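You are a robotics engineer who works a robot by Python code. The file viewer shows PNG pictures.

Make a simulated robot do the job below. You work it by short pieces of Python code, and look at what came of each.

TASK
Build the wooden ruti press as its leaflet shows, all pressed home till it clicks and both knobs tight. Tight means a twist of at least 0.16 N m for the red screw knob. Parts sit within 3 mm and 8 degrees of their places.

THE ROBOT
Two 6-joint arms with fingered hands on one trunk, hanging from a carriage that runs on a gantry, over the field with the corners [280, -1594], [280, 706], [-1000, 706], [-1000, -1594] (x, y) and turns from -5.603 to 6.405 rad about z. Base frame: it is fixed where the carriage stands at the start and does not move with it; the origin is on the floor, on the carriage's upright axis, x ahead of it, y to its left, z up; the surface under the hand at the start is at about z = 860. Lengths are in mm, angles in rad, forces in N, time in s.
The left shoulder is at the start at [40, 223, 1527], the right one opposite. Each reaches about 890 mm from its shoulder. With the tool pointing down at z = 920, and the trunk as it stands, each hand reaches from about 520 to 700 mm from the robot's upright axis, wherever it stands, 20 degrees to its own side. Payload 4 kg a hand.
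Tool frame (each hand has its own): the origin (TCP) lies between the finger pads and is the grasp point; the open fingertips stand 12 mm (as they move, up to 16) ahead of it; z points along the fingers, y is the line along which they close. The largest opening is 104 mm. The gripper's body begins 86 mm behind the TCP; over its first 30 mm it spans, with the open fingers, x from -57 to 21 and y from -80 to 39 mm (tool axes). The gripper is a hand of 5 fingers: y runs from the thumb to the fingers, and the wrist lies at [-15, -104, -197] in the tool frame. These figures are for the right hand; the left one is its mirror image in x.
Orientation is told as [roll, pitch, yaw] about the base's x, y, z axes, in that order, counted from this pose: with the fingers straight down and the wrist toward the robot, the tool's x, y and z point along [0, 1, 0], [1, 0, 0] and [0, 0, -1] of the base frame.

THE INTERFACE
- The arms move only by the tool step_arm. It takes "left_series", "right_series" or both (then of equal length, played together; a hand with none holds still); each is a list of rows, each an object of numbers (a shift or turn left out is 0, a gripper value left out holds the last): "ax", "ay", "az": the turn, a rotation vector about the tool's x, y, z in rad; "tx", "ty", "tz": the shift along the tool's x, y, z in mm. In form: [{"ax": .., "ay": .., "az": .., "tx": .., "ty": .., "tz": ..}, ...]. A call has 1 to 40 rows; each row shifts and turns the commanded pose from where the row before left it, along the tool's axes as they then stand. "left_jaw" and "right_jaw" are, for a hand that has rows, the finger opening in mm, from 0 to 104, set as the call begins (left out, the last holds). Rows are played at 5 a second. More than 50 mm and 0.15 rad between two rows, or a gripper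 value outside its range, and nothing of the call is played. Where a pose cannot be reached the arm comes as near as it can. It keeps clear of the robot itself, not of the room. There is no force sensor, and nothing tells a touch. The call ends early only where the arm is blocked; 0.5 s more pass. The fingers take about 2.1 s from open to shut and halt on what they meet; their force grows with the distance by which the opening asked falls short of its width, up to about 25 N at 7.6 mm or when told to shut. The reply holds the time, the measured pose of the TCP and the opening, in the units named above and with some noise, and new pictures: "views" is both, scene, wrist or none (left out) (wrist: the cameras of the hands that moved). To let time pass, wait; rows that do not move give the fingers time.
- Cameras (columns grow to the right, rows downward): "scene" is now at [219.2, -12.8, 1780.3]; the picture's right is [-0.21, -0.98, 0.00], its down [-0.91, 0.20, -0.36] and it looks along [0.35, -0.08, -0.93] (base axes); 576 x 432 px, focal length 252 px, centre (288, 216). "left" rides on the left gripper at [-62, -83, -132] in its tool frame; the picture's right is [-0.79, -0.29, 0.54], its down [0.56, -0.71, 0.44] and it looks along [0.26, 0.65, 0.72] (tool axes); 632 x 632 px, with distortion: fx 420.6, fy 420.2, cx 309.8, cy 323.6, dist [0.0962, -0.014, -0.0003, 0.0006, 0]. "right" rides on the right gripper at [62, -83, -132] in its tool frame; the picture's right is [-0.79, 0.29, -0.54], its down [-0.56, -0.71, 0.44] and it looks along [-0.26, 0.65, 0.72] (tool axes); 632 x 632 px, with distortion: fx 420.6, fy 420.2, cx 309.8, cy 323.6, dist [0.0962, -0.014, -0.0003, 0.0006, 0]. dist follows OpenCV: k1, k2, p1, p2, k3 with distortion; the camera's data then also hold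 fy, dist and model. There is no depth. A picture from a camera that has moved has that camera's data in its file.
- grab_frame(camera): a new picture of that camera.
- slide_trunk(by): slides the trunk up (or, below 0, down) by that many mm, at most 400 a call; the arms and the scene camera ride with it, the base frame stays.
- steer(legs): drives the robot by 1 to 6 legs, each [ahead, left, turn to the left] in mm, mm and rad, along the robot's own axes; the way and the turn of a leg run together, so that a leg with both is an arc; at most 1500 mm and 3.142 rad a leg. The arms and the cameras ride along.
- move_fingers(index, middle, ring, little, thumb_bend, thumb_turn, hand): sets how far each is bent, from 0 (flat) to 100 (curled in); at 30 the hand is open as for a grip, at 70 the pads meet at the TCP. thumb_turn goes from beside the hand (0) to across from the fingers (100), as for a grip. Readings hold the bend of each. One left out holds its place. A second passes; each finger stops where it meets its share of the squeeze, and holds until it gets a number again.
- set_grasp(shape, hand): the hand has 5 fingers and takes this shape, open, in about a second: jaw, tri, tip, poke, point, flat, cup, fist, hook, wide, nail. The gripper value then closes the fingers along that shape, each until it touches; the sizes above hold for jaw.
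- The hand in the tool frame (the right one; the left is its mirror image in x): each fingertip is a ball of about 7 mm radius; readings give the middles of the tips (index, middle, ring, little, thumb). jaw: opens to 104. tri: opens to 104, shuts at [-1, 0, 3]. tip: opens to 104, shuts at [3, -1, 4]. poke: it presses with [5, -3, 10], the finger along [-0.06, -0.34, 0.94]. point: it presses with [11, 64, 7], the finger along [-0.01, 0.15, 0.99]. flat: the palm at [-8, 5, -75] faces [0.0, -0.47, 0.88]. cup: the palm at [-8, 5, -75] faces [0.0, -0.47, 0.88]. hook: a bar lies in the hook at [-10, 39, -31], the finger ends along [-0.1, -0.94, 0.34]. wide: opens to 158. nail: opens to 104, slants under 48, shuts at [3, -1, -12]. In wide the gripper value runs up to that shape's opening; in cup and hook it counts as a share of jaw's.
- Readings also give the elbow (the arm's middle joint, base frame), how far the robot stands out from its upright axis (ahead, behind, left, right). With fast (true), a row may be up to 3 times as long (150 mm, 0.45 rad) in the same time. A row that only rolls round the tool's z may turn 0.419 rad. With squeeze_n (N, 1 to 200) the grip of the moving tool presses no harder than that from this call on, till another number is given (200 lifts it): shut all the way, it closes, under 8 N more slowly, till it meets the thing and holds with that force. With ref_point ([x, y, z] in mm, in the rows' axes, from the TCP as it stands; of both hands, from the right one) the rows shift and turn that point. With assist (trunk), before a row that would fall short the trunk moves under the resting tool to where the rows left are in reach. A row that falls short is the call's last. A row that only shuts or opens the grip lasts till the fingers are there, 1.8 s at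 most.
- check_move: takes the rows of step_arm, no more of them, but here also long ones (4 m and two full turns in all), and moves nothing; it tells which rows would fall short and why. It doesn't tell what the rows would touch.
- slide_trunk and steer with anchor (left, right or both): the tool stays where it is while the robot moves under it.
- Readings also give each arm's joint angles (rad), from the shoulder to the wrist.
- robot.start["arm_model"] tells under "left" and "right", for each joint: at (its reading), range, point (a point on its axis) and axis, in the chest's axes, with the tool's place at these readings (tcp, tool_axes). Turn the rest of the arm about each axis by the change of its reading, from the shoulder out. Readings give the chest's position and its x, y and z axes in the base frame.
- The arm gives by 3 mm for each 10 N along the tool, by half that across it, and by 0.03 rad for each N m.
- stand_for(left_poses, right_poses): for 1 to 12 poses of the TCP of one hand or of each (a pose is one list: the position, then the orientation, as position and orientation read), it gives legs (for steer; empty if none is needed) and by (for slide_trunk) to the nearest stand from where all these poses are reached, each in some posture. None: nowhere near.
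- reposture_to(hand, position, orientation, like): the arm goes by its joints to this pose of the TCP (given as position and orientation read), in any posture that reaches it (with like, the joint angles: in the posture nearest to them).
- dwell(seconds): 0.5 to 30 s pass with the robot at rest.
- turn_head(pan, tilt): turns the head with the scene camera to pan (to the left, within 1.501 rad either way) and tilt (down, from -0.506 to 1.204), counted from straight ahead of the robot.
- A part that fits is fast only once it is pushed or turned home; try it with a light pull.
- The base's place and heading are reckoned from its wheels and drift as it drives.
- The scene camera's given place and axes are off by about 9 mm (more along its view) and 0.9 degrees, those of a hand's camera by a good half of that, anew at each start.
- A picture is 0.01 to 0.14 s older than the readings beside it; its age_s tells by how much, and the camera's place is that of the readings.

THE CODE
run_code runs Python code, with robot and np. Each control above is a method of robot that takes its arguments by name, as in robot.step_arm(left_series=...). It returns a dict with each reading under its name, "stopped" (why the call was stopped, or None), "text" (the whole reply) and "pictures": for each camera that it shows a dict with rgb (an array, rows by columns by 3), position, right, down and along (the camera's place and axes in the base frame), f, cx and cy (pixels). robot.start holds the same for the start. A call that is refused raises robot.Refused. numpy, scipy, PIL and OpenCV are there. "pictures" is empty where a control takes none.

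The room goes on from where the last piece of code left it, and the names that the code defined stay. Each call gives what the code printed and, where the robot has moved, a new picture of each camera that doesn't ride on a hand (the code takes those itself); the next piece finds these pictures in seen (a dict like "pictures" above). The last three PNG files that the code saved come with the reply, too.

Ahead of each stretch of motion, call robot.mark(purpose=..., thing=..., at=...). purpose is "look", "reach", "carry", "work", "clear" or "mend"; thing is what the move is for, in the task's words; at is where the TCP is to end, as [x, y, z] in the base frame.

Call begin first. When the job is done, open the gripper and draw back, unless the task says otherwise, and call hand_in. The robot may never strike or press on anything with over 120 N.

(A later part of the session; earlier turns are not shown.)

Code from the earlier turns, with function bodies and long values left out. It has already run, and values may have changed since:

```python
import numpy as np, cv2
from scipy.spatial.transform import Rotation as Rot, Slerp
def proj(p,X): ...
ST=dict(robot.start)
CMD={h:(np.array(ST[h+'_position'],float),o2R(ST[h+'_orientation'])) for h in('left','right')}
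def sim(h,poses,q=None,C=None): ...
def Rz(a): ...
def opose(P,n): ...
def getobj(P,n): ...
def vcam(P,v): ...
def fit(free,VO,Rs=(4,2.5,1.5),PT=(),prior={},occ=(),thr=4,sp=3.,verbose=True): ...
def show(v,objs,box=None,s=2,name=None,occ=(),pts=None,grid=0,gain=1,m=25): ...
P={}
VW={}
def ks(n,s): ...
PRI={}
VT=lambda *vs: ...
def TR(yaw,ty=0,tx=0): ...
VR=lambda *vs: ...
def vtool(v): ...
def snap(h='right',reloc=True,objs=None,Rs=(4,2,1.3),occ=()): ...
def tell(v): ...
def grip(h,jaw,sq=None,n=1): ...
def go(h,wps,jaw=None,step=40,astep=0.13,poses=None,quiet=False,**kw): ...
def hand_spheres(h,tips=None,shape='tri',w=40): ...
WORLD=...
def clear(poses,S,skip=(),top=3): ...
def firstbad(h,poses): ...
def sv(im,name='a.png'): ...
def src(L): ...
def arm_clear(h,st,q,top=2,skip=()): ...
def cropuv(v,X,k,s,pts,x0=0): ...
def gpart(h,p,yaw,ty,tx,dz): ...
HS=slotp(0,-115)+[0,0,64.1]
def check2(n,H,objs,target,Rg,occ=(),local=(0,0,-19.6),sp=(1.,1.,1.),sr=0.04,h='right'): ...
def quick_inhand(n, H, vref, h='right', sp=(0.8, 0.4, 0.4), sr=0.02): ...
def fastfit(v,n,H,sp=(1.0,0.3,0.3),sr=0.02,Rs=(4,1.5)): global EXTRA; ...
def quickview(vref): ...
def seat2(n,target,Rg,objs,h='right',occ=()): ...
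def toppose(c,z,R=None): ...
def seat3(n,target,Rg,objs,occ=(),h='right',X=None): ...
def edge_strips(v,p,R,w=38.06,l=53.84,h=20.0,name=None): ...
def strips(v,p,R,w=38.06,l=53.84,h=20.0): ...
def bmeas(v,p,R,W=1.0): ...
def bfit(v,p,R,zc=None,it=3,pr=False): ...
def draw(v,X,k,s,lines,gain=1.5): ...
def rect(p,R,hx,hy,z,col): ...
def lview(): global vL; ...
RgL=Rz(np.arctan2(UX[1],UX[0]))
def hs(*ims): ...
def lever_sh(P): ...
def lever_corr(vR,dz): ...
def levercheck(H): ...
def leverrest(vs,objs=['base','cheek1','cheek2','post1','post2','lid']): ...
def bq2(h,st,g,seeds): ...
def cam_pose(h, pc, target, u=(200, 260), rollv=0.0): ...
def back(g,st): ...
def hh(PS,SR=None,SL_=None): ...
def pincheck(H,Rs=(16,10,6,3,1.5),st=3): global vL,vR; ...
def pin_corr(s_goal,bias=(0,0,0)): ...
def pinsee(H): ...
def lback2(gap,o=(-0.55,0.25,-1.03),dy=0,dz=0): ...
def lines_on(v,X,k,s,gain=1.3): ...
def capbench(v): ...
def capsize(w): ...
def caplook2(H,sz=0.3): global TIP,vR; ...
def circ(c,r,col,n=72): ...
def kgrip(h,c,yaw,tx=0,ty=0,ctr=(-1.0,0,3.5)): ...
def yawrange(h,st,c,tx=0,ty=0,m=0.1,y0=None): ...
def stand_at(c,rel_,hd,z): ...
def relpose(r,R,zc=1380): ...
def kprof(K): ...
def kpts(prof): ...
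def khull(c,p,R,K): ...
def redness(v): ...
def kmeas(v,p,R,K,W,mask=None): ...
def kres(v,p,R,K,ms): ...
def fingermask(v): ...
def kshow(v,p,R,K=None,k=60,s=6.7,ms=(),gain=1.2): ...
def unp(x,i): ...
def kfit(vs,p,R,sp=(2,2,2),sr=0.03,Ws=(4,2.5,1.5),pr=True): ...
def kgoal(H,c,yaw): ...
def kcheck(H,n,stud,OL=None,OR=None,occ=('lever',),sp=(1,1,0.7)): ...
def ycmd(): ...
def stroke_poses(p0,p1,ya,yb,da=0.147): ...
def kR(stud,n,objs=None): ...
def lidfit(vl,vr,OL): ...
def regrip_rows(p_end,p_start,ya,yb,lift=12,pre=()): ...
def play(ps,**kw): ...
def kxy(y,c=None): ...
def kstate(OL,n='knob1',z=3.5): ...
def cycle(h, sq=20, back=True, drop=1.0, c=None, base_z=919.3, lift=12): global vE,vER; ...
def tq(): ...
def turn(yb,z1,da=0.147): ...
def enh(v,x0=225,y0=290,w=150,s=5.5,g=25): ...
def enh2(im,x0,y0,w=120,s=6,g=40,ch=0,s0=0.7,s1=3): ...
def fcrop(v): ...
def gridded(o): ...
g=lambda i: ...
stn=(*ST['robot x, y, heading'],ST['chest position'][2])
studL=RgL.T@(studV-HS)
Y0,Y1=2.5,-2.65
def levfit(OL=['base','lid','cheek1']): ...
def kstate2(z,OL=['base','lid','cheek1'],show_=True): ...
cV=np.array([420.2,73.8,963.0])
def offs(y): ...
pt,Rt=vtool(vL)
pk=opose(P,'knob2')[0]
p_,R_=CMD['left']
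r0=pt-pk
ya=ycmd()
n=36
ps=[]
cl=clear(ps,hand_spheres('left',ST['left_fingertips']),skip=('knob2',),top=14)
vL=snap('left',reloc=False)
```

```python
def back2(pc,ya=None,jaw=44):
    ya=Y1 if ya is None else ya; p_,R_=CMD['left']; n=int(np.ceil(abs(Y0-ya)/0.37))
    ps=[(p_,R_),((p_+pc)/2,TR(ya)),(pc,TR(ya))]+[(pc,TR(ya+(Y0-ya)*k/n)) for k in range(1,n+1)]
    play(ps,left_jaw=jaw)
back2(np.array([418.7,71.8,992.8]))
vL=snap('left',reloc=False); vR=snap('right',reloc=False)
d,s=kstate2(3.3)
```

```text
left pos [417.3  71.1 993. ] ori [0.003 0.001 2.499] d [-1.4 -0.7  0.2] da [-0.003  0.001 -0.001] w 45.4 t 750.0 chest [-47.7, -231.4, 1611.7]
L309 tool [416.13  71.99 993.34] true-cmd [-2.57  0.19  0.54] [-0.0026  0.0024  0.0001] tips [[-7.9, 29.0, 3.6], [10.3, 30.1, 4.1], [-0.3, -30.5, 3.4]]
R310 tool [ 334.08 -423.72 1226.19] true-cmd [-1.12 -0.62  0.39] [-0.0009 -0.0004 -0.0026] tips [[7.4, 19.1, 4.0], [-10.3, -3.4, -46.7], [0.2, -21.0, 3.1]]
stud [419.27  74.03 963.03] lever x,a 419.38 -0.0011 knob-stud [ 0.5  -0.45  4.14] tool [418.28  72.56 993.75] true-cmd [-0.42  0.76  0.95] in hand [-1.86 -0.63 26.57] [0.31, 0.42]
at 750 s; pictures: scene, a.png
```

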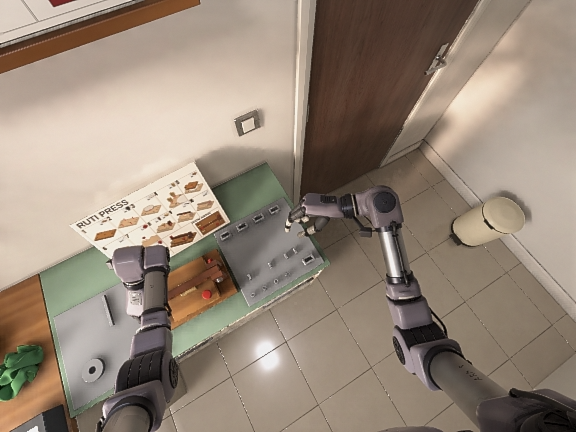

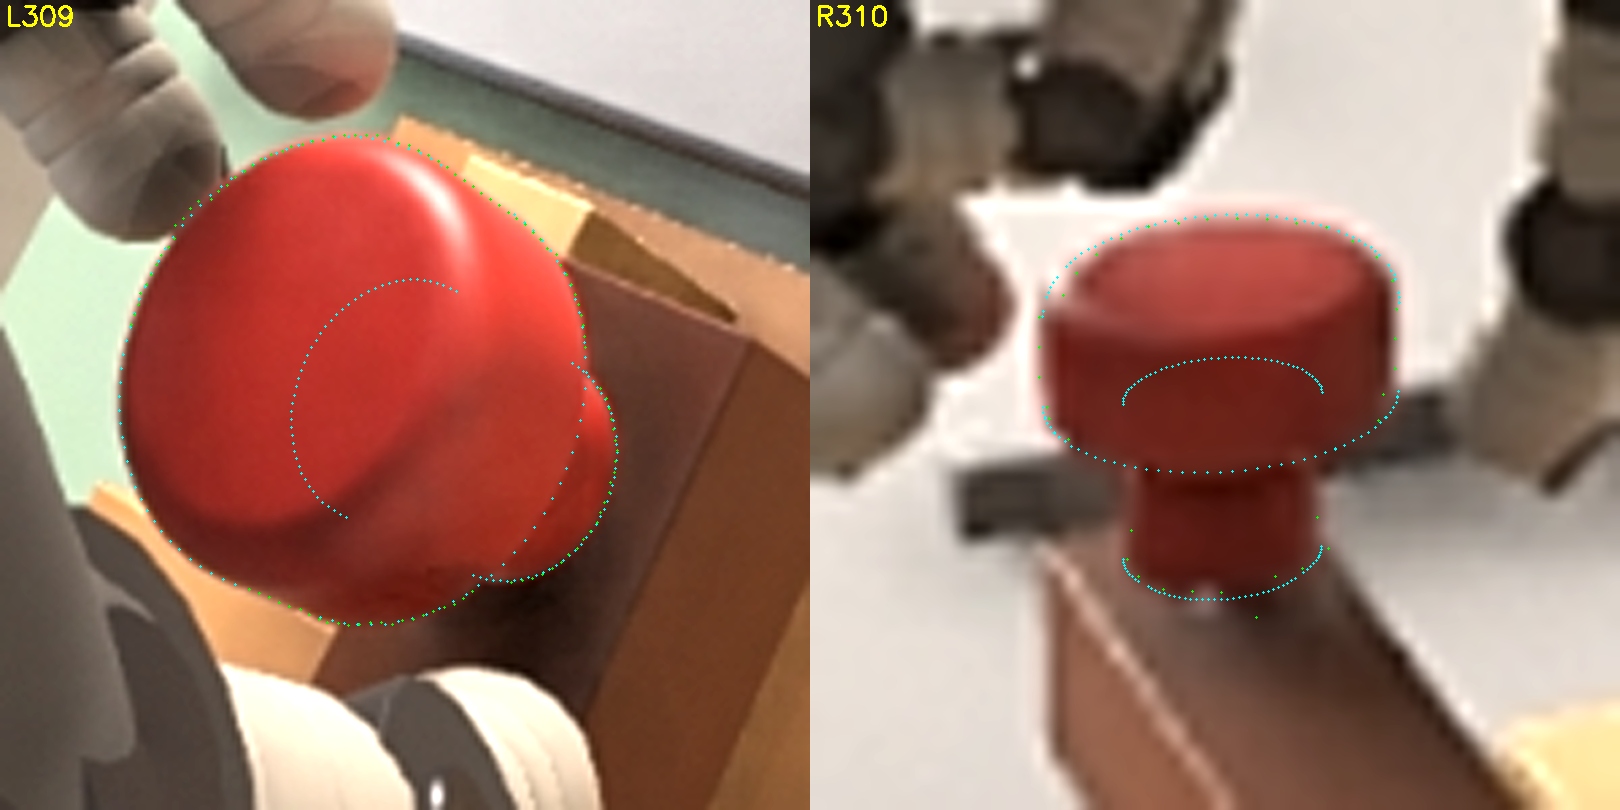

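```python
def offs(y): return np.array([np.interp(y,[-2.65,2.5],[-0.6,-0.2]),np.interp(y,[-2.65,-0.3,2.5],[0.6,1.0,0.9]),0.0])
def stroke2(sq=20,drop=1.0,yb=None,sh=(0,0,0),press=0.5):
    yb=Y1 if yb is None else yb; p_,R_=CMD['left']
    go('left',None,poses=[(p_+sh,R_)],jaw=0,squeeze_n=sq,quiet=True); grip('left',0,sq); tq()
    turn2(yb,drop,press)
def turn2(yb,drop,press=0.):
    ya=ycmd(); pa=CMD['left'][0]; n=int(np.ceil(abs(yb-ya)/0.147)); tg=lambda y:np.r_[(cV-offs(y))[:2],0]; off=pa-tg(ya); off[2]=0
    ps=[(tg(ya+(yb-ya)*u)+off*max(0,1-u*n/5)+[0,0,pa[2]-press*min(1,u*n/3)-drop*u],TR(ya+(yb-ya)*u)) for u in np.arange(1,n+1)/n]
    go('left',None,poses=ps,quiet=True); tq()
z_=CMD['left'][0][2]
stroke2(sh=np.array([1.4,1.0,0]))
vE=snap('left',reloc=False); vER=snap('right',reloc=False)
back2(np.array([420.3,72.9,z_-1.0]))
vL=snap('left',reloc=False); vR=snap('right',reloc=False)
d,s=kstate2(2.8)
```

```text
grip None 25.3 [[-7.2, 19.2, 4.2], [10.2, 18.3, 3.6], [0.1, -21.4, 3.0]] t 751.6
yaw 2.5 lag [-0.0042 -0.0006 -0.001 ] d [-0.8 -0.8 -0.6] tips [[-7.2, 19.2, 4.2], [10.2, 18.3, 3.6], [0.1, -21.4, 3.0]] w 25.3
yaw -2.65 lag [-0.0076 -0.0007 -0.002 ] d [-1.5 -0.8  0.9] tips [[-6.8, 18.9, 3.8], [10.0, 16.8, 3.8], [0.9, -20.1, 2.9]] w 21.9
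L311 tool [419.85  73.08 994.01] true-cmd [-0.95 -0.12  2.71] [-0.0053  0.0003 -0.0022] tips [[-6.8, 18.9, 3.8], [10.0, 16.8, 3.8], [0.9, -20.1, 2.9]]
R312 tool [ 334.23 -423.56 1226.3 ] true-cmd [-0.97 -0.46  0.5 ] [-0.0007 -0.0003 -0.0022] tips [[7.4, 19.1, 4.0], [-10.3, -3.4, -46.7], [0.2, -21.0, 3.1]]
left pos [420.   73.5 992.8] ori [0.002 0.002 2.501] d [-0.3  0.6  1. ] da [-0.003 -0.     0.001] w 44.9 t 764.4 chest [-47.6, -231.4, 1611.7]
L313 tool [418.55  73.57 994.43] true-cmd [-1.75  0.67  2.63] [-0.0008 -0.0016  0.0016] tips [[-8.2, 28.9, 3.9], [9.7, 29.4, 3.8], [0.7, -30.1, 2.8]]
R314 tool [ 334.38 -423.71 1226.31] true-cmd [-0.82 -0.61  0.51] [-0.0008 -0.0005 -0.0025] tips [[7.4, 19.1, 4.0], [-10.3, -3.4, -46.7], [0.2, -21.0, 3.1]]
stud [420.16  74.03 963.03] lever x,a 419.29 -0.0055 knob-stud [ 0.43 -0.05  3.1 ] tool [420.04  73.24 993.45] true-cmd [-0.26  0.34  1.65] in hand [-0.97 -0.06 27.32] [0.37, 0.47]
at 764 s; pictures: scene, a.png
```

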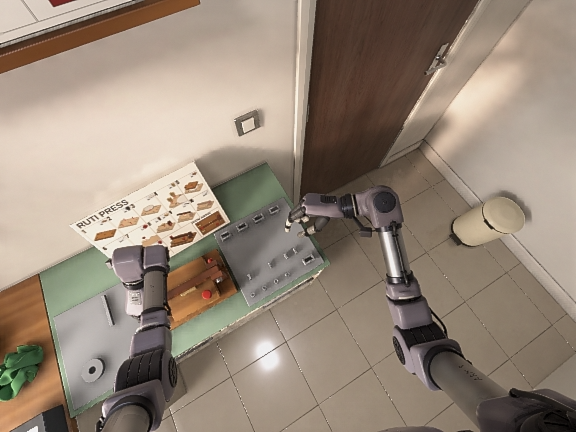

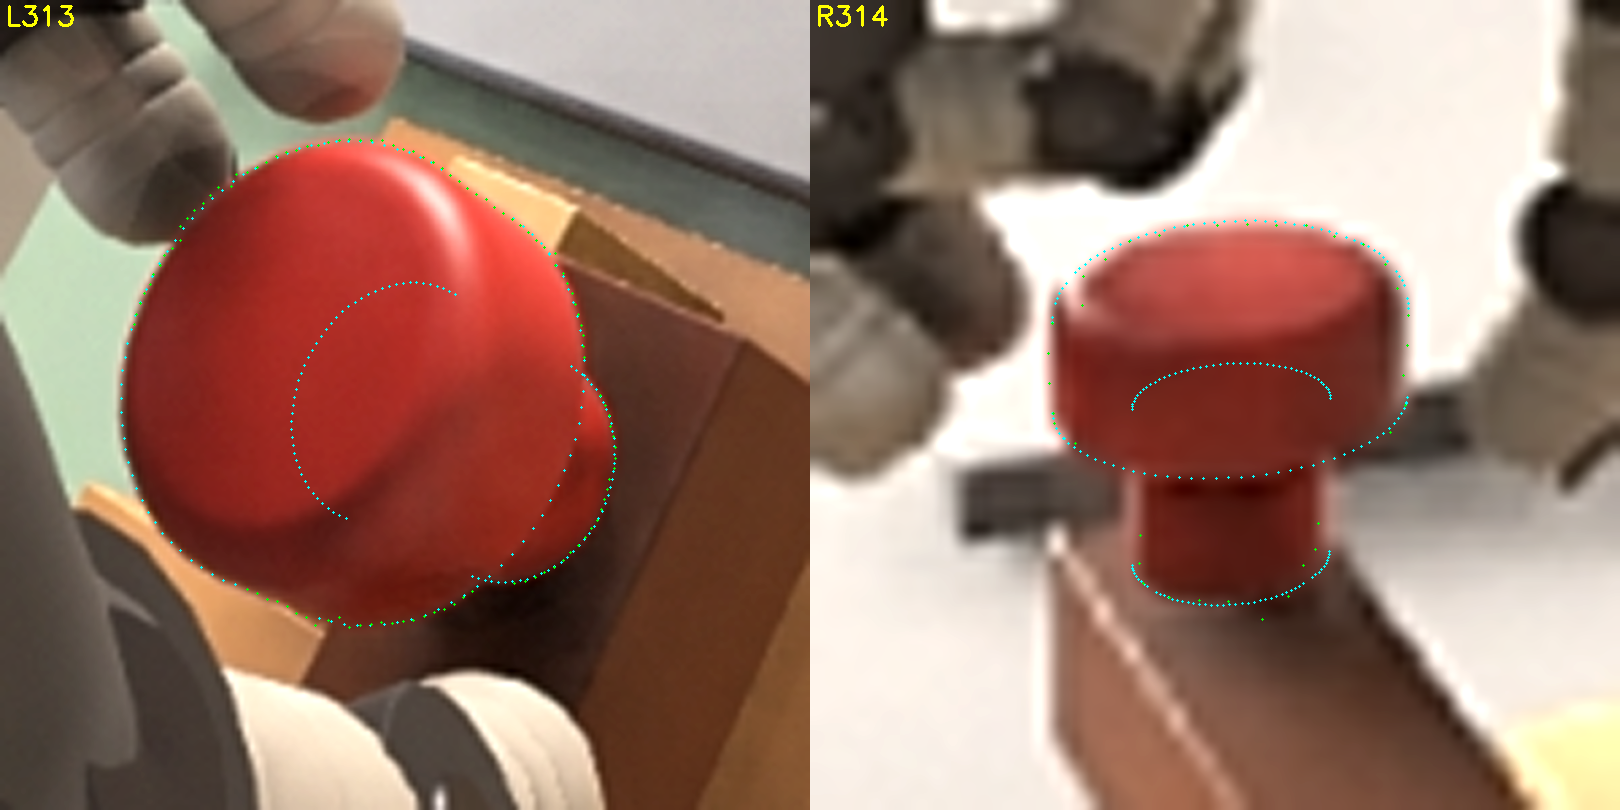

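```python
def cyc2(gap,dz=0.):
    z_=CMD['left'][0][2]
    grip('left',0,20); turn2(Y1,1.0)
    back2(np.array([420.7,73.3,z_-1.0+dz]))
    global vL,vR
    vL=snap('left',reloc=False); vR=snap('right',reloc=False)
    return kstate2(gap)
d,s=cyc2(2.1,dz=-0.3)
```

```text
grip None 25.8 [[-6.8, 20.1, 3.8], [10.1, 17.5, 2.5], [-0.3, -20.1, 3.1]] t 765.9
yaw -2.65 lag [-0.0055  0.0039 -0.004 ] d [-1.3  0.2  3.1] tips [[-7.0, 18.0, 3.7], [9.7, 15.9, 4.0], [0.0, -19.9, 1.5]] w 20.9
left pos [418.9  71.2 991.8] ori [0.003 0.005 2.5  ] d [-1.8 -2.1  1.3] da [-0.005 -0.002 -0.   ] w 44.5 t 778.7 chest [-47.6, -231.4, 1611.7]
L315 tool [418.38  73.84 994.01] true-cmd [-2.32  0.54  3.51] [-0.0028 -0.0019  0.0003] tips [[-8.1, 28.8, 3.6], [10.4, 29.2, 4.1], [0.3, -29.2, 2.5]]
R316 tool [ 334.39 -423.8  1226.31] true-cmd [-0.81 -0.7   0.51] [-0.0008 -0.0006 -0.0025] tips [[7.4, 19.1, 4.0], [-10.3, -3.4, -46.7], [0.2, -21.0, 3.1]]
stud [419.06  74.03 963.03] lever x,a 419.4 -0.0 knob-stud [0.52 0.53 2.08] tool [419.67  73.51 992.83] true-cmd [-1.03  0.21  2.33] in hand [-0.88  0.67 27.72] [0.38, 0.39]
at 779 s; pictures: scene, a.png
```

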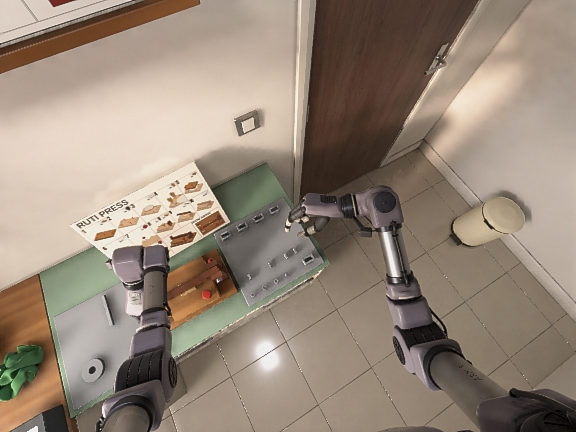

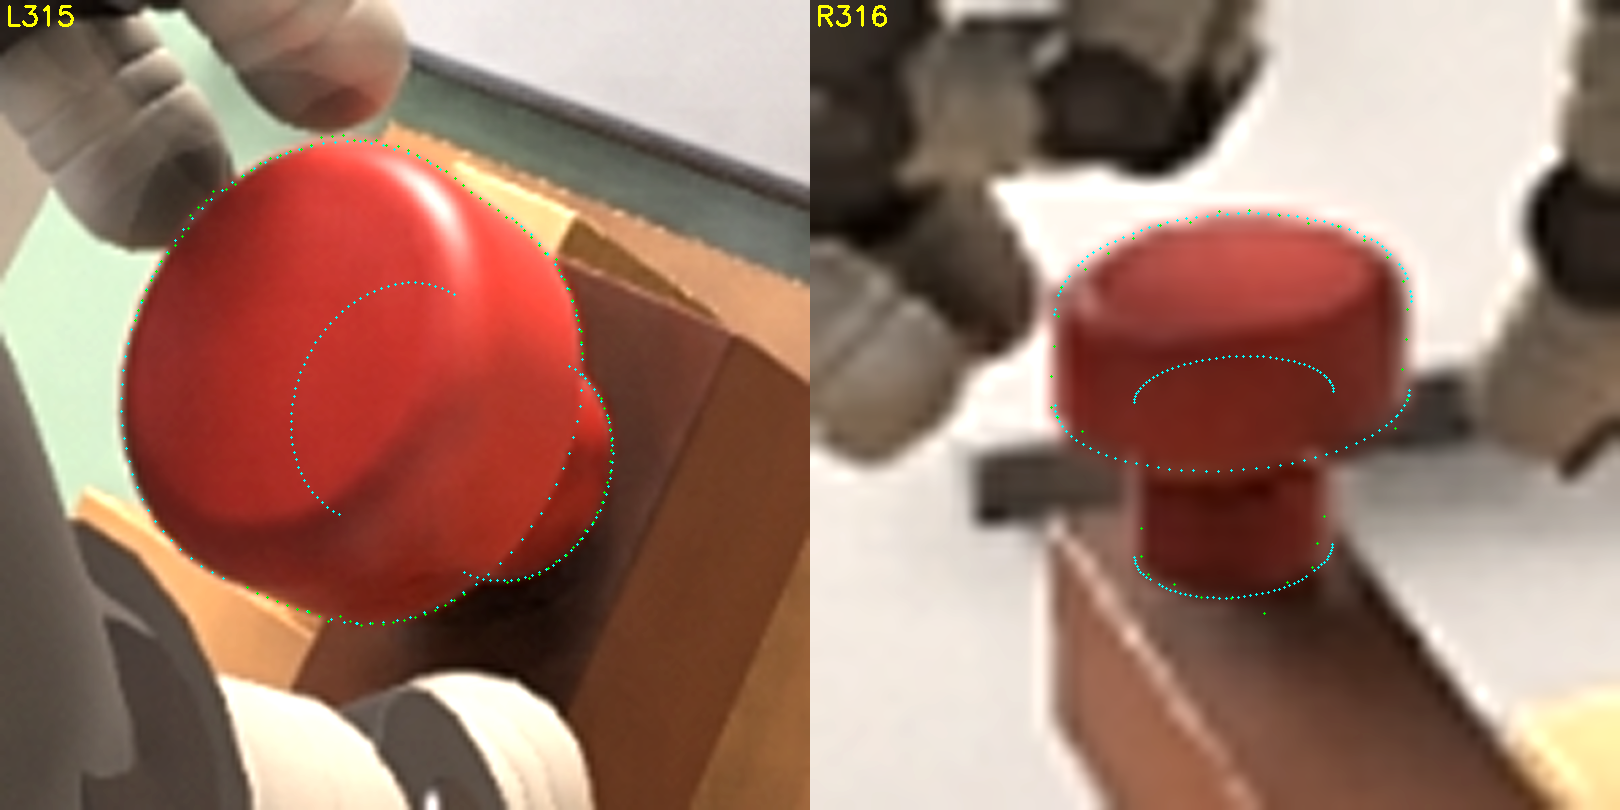

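```python
d,s=cyc2(1.1,dz=-1.0)
```

```text
grip None 23.9 [[-7.8, 17.6, 4.1], [10.0, 15.9, 3.9], [0.1, -21.5, 3.5]] t 780.4
yaw -2.65 lag [-0.0048 -0.0059 -0.009 ] d [-1.5  1.3  3.9] tips [[-7.8, 17.6, 4.1], [9.8, 14.6, 3.4], [0.8, -19.5, 1.2]] w 19.9
left pos [418.8  72.6 991.5] ori [0.001 0.    2.498] d [-1.9 -0.7  3. ] da [-0.001  0.001 -0.002] w 43.7 t 793.2 chest [-47.6, -231.4, 1611.7]
L317 tool [417.12  73.05 992.53] true-cmd [-3.58 -0.25  4.03] [ 0.0015 -0.0007 -0.005 ] tips [[-7.9, 29.9, 4.6], [10.0, 29.0, 4.1], [-0.1, -30.0, 3.2]]
R318 tool [ 334.27 -423.7  1226.21] true-cmd [-0.93 -0.6   0.41] [-0.0008 -0.0005 -0.0024] tips [[7.4, 19.1, 4.0], [-10.3, -3.4, -46.7], [0.2, -21.0, 3.1]]
stud [419.04  74.03 963.03] lever x,a 419.73 0.0016 knob-stud [0.56 1.71 1.1 ] tool [419.52  73.56 992.27] true-cmd [-1.18  0.26  3.77] in hand [-1.77  1.14 28.14] [0.46, 0.47]
at 793 s; pictures: scene, a.png
```

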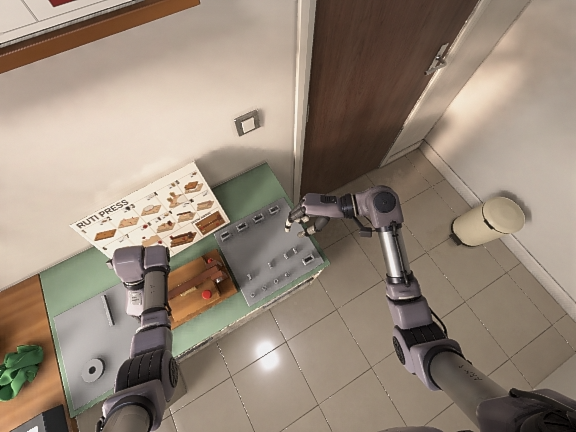

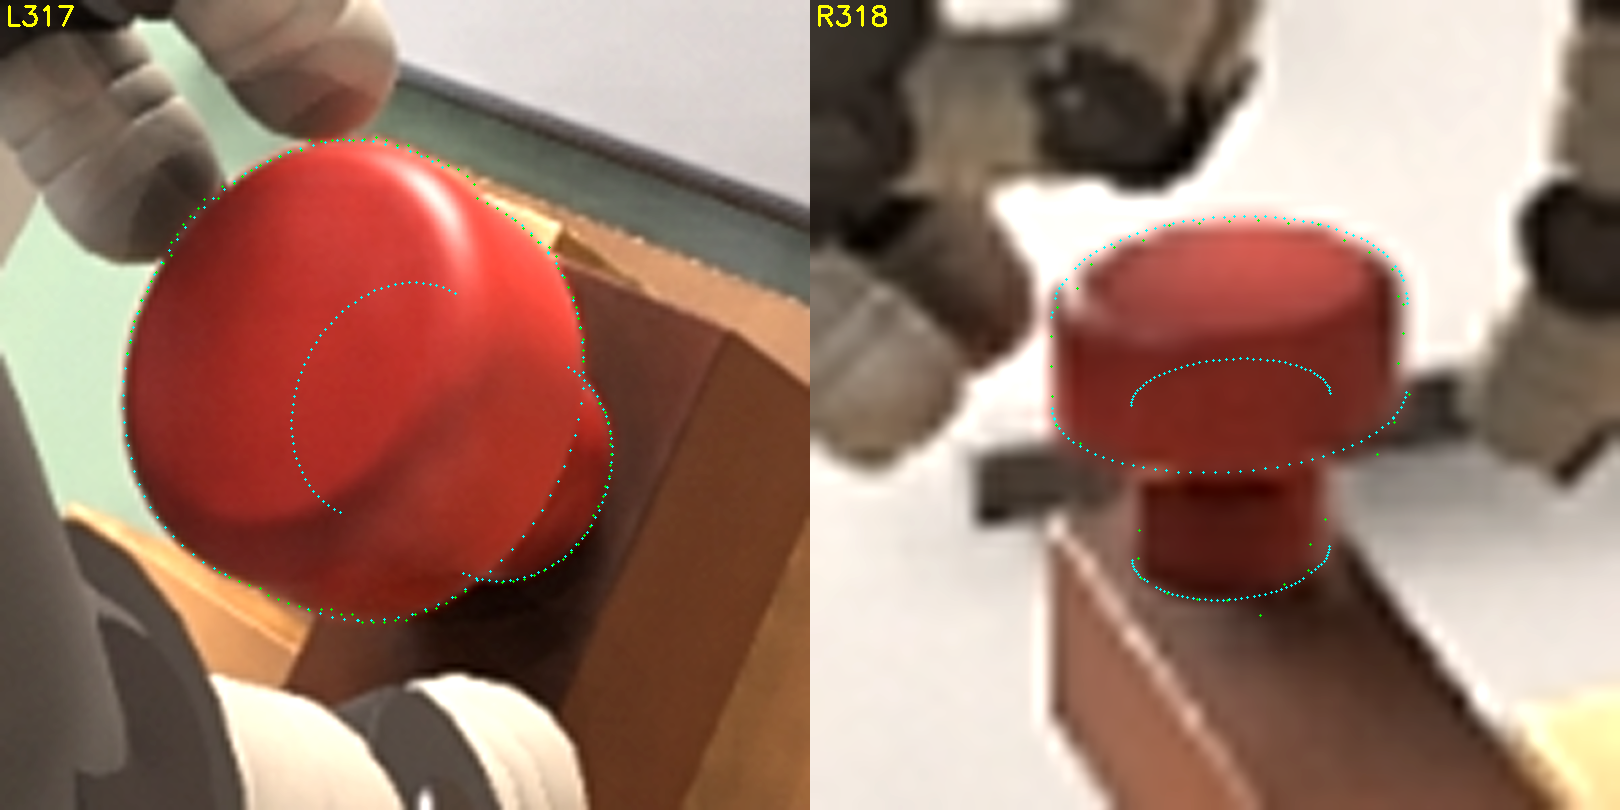

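```python
ORR=['base','lid','post1','post2','cheek1','cheek2']
fit(ks('lever','x y z a rx')+VT(vL)+VR(vL)+VT(vR)+VR(vR),{vL:['base','lid','cheek1','lever'],vR:ORR+['lever']},Rs=(6,4,2.5,1.5),sp=2,prior=dict(PRI,**{k:(0,1.8) for k in VT(vL)},**{k:(0,0.003) for k in VR(vL)}),occ=['knob1','knob2','block'])
tell(vL); tell(vR)
a=VW['R310']['pic']['rgb']; b=VW[vR]['pic']['rgb']
u=proj(vcam(P,vR),[np.array([420,-40,920.])])[0]; x,y=int(u[0]),int(u[1]); print(x,y)
ca=cv2.resize(a[y-125:y+135,x-120:x+125],None,fx=3.5,fy=3.5,interpolation=cv2.INTER_CUBIC); cb=cv2.resize(b[y-125:y+135,x-120:x+125],None,fx=3.5,fy=3.5,interpolation=cv2.INTER_CUBIC)
sv(hs(cb,np.dstack([g(ca),g(cb),g(cb)])))
sv(show(vL,['base','lid','cheek1','lever','knob2'],box=(200,300,632,632),s=3,occ=[]),'b.png')
```

```text
edges {'L317': (549, 0.3), 'R318': (1102, 0.18)} pts 
lever.x=419.79(0.22)  lever.y=-146.16(0.09)  lever.z=951.00(0.31)  lever.a=0.0016(0.0013)  lever.rx=0.0039(0.0020)  L317.t0=2.89(0.28)  L317.t1=0.52(0.28)  L317.t2=-0.66(0.22)  L317.r0=0.0008(0.0012)  L317.r1=0.0038(0.0014)  L317.r2=0.0006(0.0008)  R318.t0=0.76(0.42)  R318.t1=0.34(0.33)  R318.t2=0.09(0.46)  R318.r0=0.0014(0.0007)  R318.r1=0.0000(0.0008)  R318.r2=-0.0022(0.0005)
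L317 tool [419.54  73.61 992.27] true-cmd [-1.16  0.31  3.77] [ 0.0022  0.0032 -0.0044] tips [[-7.9, 29.9, 4.6], [10.0, 29.0, 4.1], [-0.1, -30.0, 3.2]]
R318 tool [ 335.26 -423.46 1226.44] true-cmd [ 0.06 -0.36  0.64] [ 0.0006 -0.0005 -0.0046] tips [[7.4, 19.1, 4.0], [-10.3, -3.4, -46.7], [0.2, -21.0, 3.1]]
151 449
at 793 s; pictures: a.png, b.png
```

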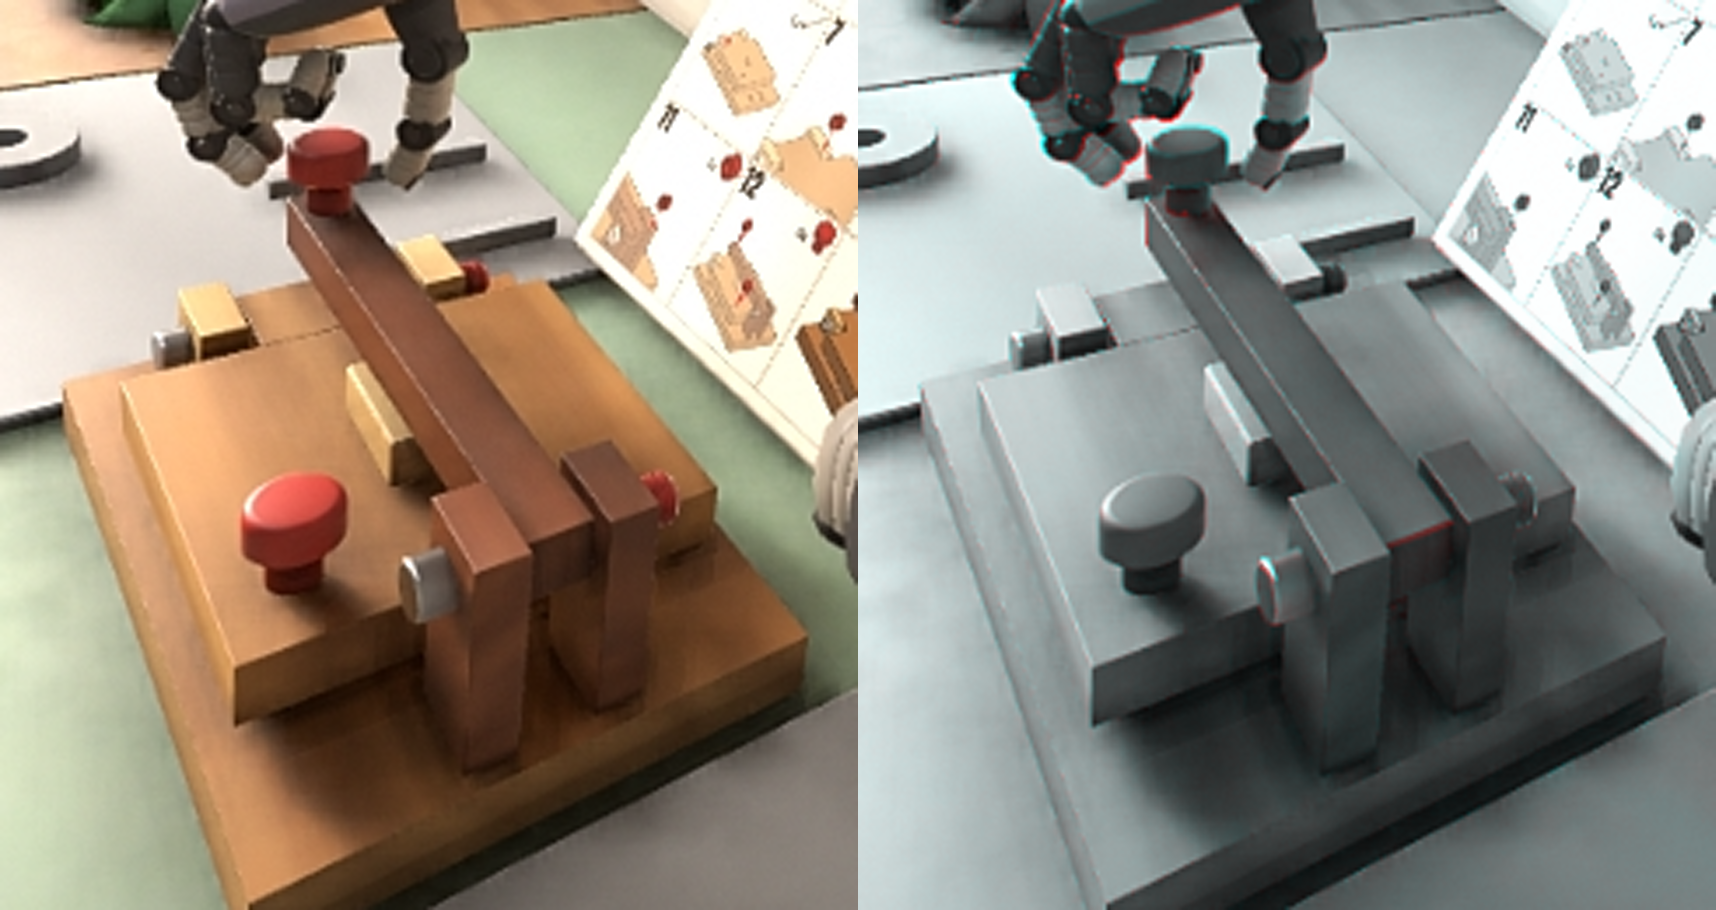

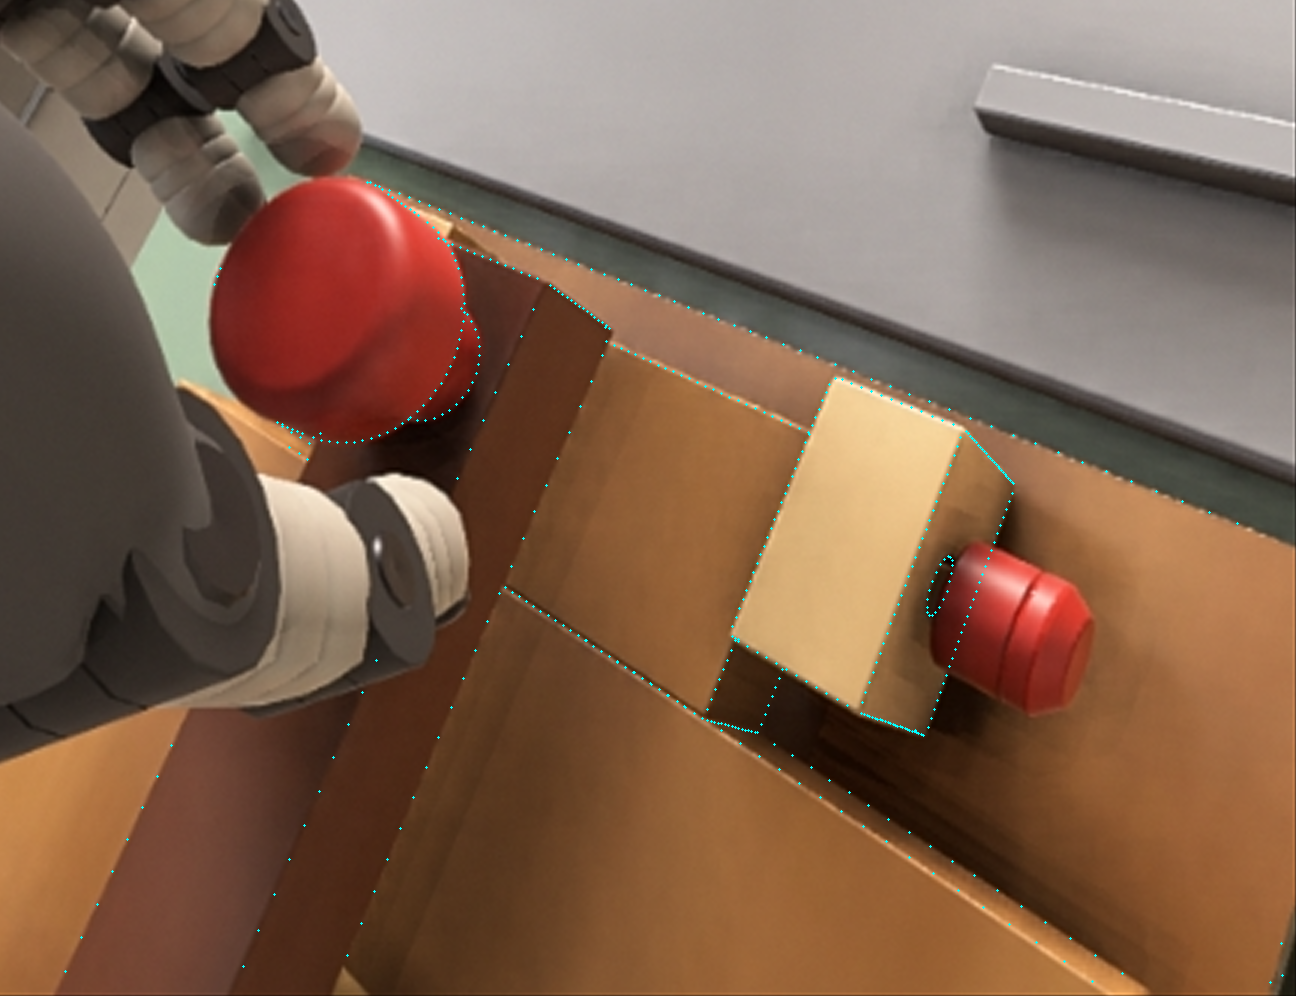

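```python
def levfit(OL=['base','lid','cheek1']):
    fit(ks('lever','x y a rx')+VT(vL)+VR(vL)+VT(vR)+VR(vR),{vL:OL+['lever'],vR:ORR+['lever']},Rs=(8,5,3,1.5),sp=2,prior=dict(PRI,**{k:(0,1.8) for k in VT(vL)},**{k:(0,0.003) for k in VR(vL)},**{'lever.x':(419.8,1),'lever.y':(-148,2),'lever.rx':(0.002,0.003),'lever.a':(P['lever.a'],0.02)}),occ=['knob1','knob2','block'],verbose=False)
    p,R=opose(P,'lever'); print('lever err',(p-HS).round(2),Rot.from_matrix(R@RgL.T).as_rotvec().round(4)); return p+R@studL+[0,0.1,0]
P['lever.z']=951.3
cV=np.array([420.7,72.8,963.0])
p_,R_=CMD['left']; go('left',None,poses=[(p_+[0.3,0.3,-1.2],R_)],jaw=0,squeeze_n=25,quiet=True); grip('left',0,25); tq()
turn2(-1.6,0.8)
vL=snap('left',reloc=False); vR=snap('right',reloc=False); d,s=kstate2(0.3,OL=['base','lid','cheek2','post2'])
```

```text
grip None 24.4 [[-7.4, 19.8, 3.8], [9.9, 17.9, 4.4], [-0.5, -20.1, 2.5]] t 794.7
yaw 2.5 lag [-0.0008  0.0006 -0.004 ] d [-2.2 -0.6  3.7] tips [[-7.4, 19.8, 3.8], [9.9, 17.9, 4.4], [-0.5, -20.1, 2.5]] w 24.4
yaw -1.6 lag [ 0.0019 -0.0021 -0.001 ] d [-1.3  0.8  5.8] tips [[-7.0, 19.4, 4.4], [9.2, 15.0, 3.6], [-1.5, -19.3, 2.8]] w 20.2
L319 tool [419.8   72.43 992.24] true-cmd [-1.41  0.41  5.74] [ 0.0001 -0.0025  0.0002] tips [[-7.0, 19.4, 4.4], [9.2, 15.0, 3.6], [-1.5, -19.3, 2.8]]
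R320 tool [ 334.47 -423.14 1226.27] true-cmd [-0.73 -0.04  0.47] [-0.0003 -0.0006 -0.0023] tips [[7.4, 19.1, 4.0], [-10.3, -3.4, -46.7], [0.2, -21.0, 3.1]]
lever err [-0.31 -0.7  -0.11] [0.0016 0.     0.0088]
stud [418.   72.7 963. ] lever x,a 419.64 0.0068 knob-stud [-0.04 -0.04 -0.08] tool [419.72  72.21 991.14] true-cmd [-1.5   0.19  4.64] in hand [-1.81 -0.44 28.22] [0.41, 0.77]
at 801 s; pictures: scene, a.png
```

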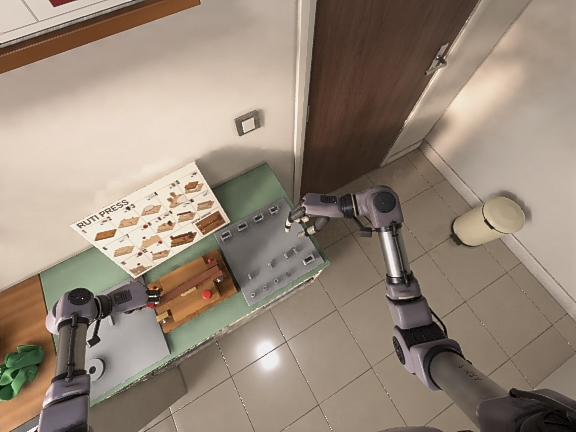

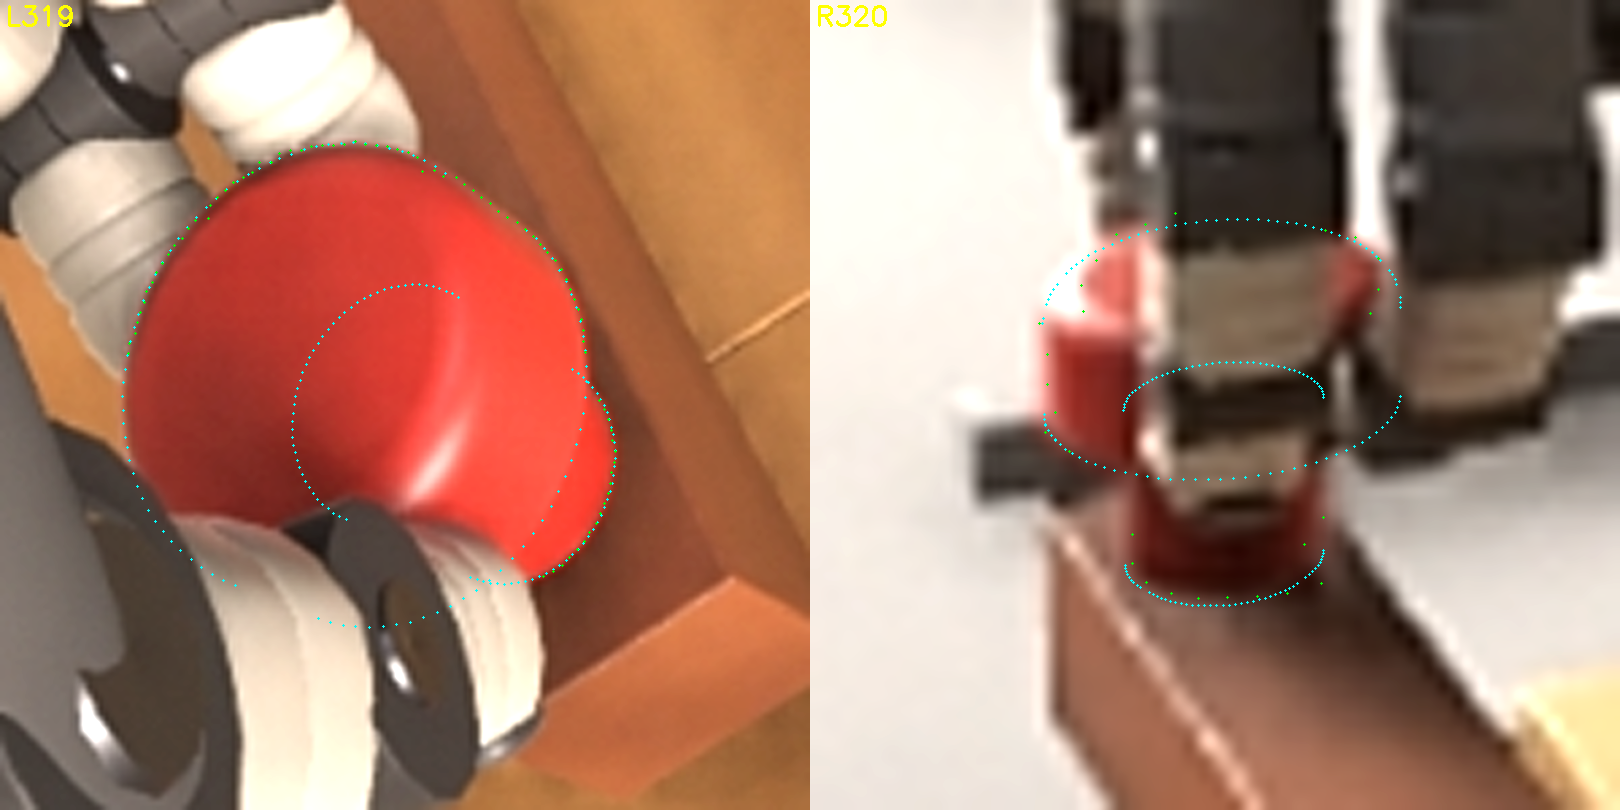

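```python
cV=np.array([421.5,73.3,963.0])
turn2(Y1,0.0)
vL=snap('left',reloc=False); vR=snap('right',reloc=False); d,s=kstate2(0.0,OL=['base','lid','cheek2'])
```

```text
yaw -2.65 lag [-0.0112  0.0019 -0.003 ] d [-2.3 -7.4  3.9] tips [[-7.0, 18.5, 3.9], [10.0, 5.7, 0.4], [8.4, -6.8, -1.5]] w 14.7
L321 tool [419.19  65.97 991.01] true-cmd [-2.91 -6.73  4.51] [-0.0105  0.0027 -0.0058] tips [[-7.0, 18.5, 3.9], [10.0, 5.7, 0.4], [8.4, -6.8, -1.5]]
R322 tool [ 335.7  -425.67 1227.99] true-cmd [ 0.5  -2.57  2.19] [ 0.0001 -0.0014 -0.0029] tips [[7.4, 19.1, 4.0], [-10.3, -3.4, -46.7], [0.2, -21.0, 3.1]]
lever err [ 0.1   2.87 -0.11] [0.0006 0.     0.0168]
stud [416.64  76.26 962.79] lever x,a 420.06 0.0148 knob-stud [-0.27  0.2   0.27] tool [419.78  66.31 991.06] true-cmd [-2.32 -6.39  4.56] in hand [-10.75  -1.97  27.92] [0.44, 0.67]
at 803 s; pictures: scene, a.png
```

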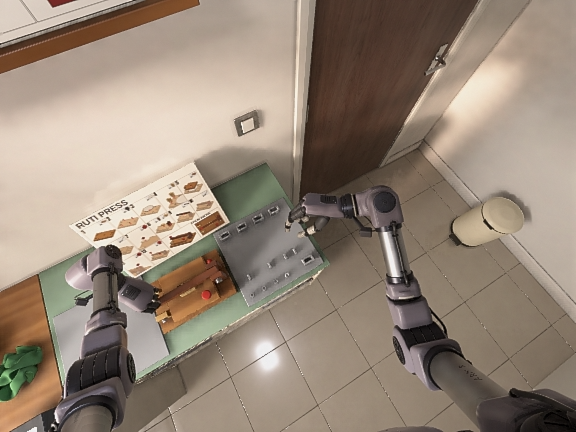

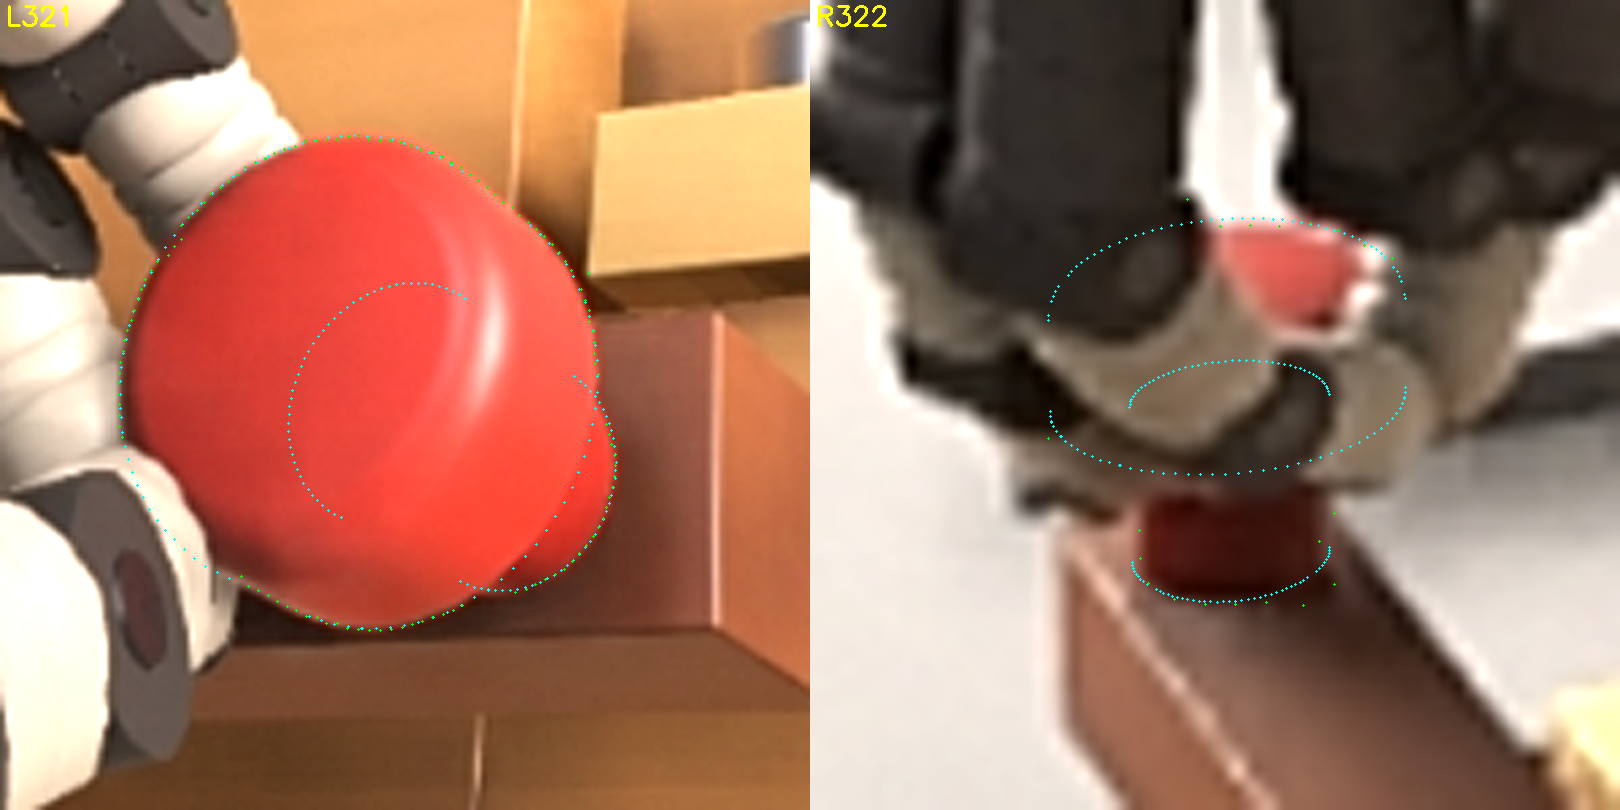

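```python
robot.mark(purpose='mend',thing='red knob for the lever',at=[420,74,990])
grip('left',46,None,n=2); tq(); print(ST['robot x, y, heading'],ST['chest position'])
vL=snap('left',reloc=False); vR=snap('right',reloc=False); d,s=kstate2(0.0,OL=['base','lid','cheek2']); tell(vR)
b=VW[vR]['pic']['rgb']; cb=cv2.resize(b[y-125:y+135,x-120:x+125],None,fx=3.5,fy=3.5,interpolation=cv2.INTER_CUBIC)
sv(hs(cb,np.dstack([g(ca),g(cb),g(cb)])),'b.png')
```

```text
grip None 46.9 [[-8.4, 31.0, 4.4], [10.2, 29.4, 3.1], [0.2, -32.4, 3.1]] t 804.0
yaw -2.65 lag [-0.0027  0.0008 -0.002 ] d [-3.2 -1.   3.9] tips [[-8.4, 31.0, 4.4], [10.2, 29.4, 3.1], [0.2, -32.4, 3.1]] w 46.9
[-48.0, -233.9, -0.299] [-48.6, -231.6, 1611.8]
L323 tool [419.93  72.05 992.21] true-cmd [-2.17 -0.65  5.71] [-0.0004  0.0017 -0.0026] tips [[-8.4, 31.0, 4.4], [10.2, 29.4, 3.1], [0.2, -32.4, 3.1]]
R324 tool [ 335.01 -424.8  1226.06] true-cmd [-0.19 -1.7   0.26] [-0.001  -0.0012 -0.0013] tips [[7.4, 19.1, 4.0], [-10.3, -3.4, -46.7], [0.2, -21.0, 3.1]]
lever err [ 0.32  2.33 -0.11] [0.0008 0.     0.0212]
stud [415.88  75.71 962.81] lever x,a 420.28 0.0192 knob-stud [ 0.13 -0.    0.27] tool [419.56  72.75 990.99] true-cmd [-2.54  0.05  4.49] in hand [-4.25  1.67 27.92] [0.38, 1.04]
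R324 tool [ 335.6  -423.56 1226.4 ] true-cmd [ 0.4  -0.46  0.6 ] [ 0.001  -0.0004 -0.0038] tips [[7.4, 19.1, 4.0], [-10.3, -3.4, -46.7], [0.2, -21.0, 3.1]]
at 804 s; pictures: scene, a.png, b.png
```

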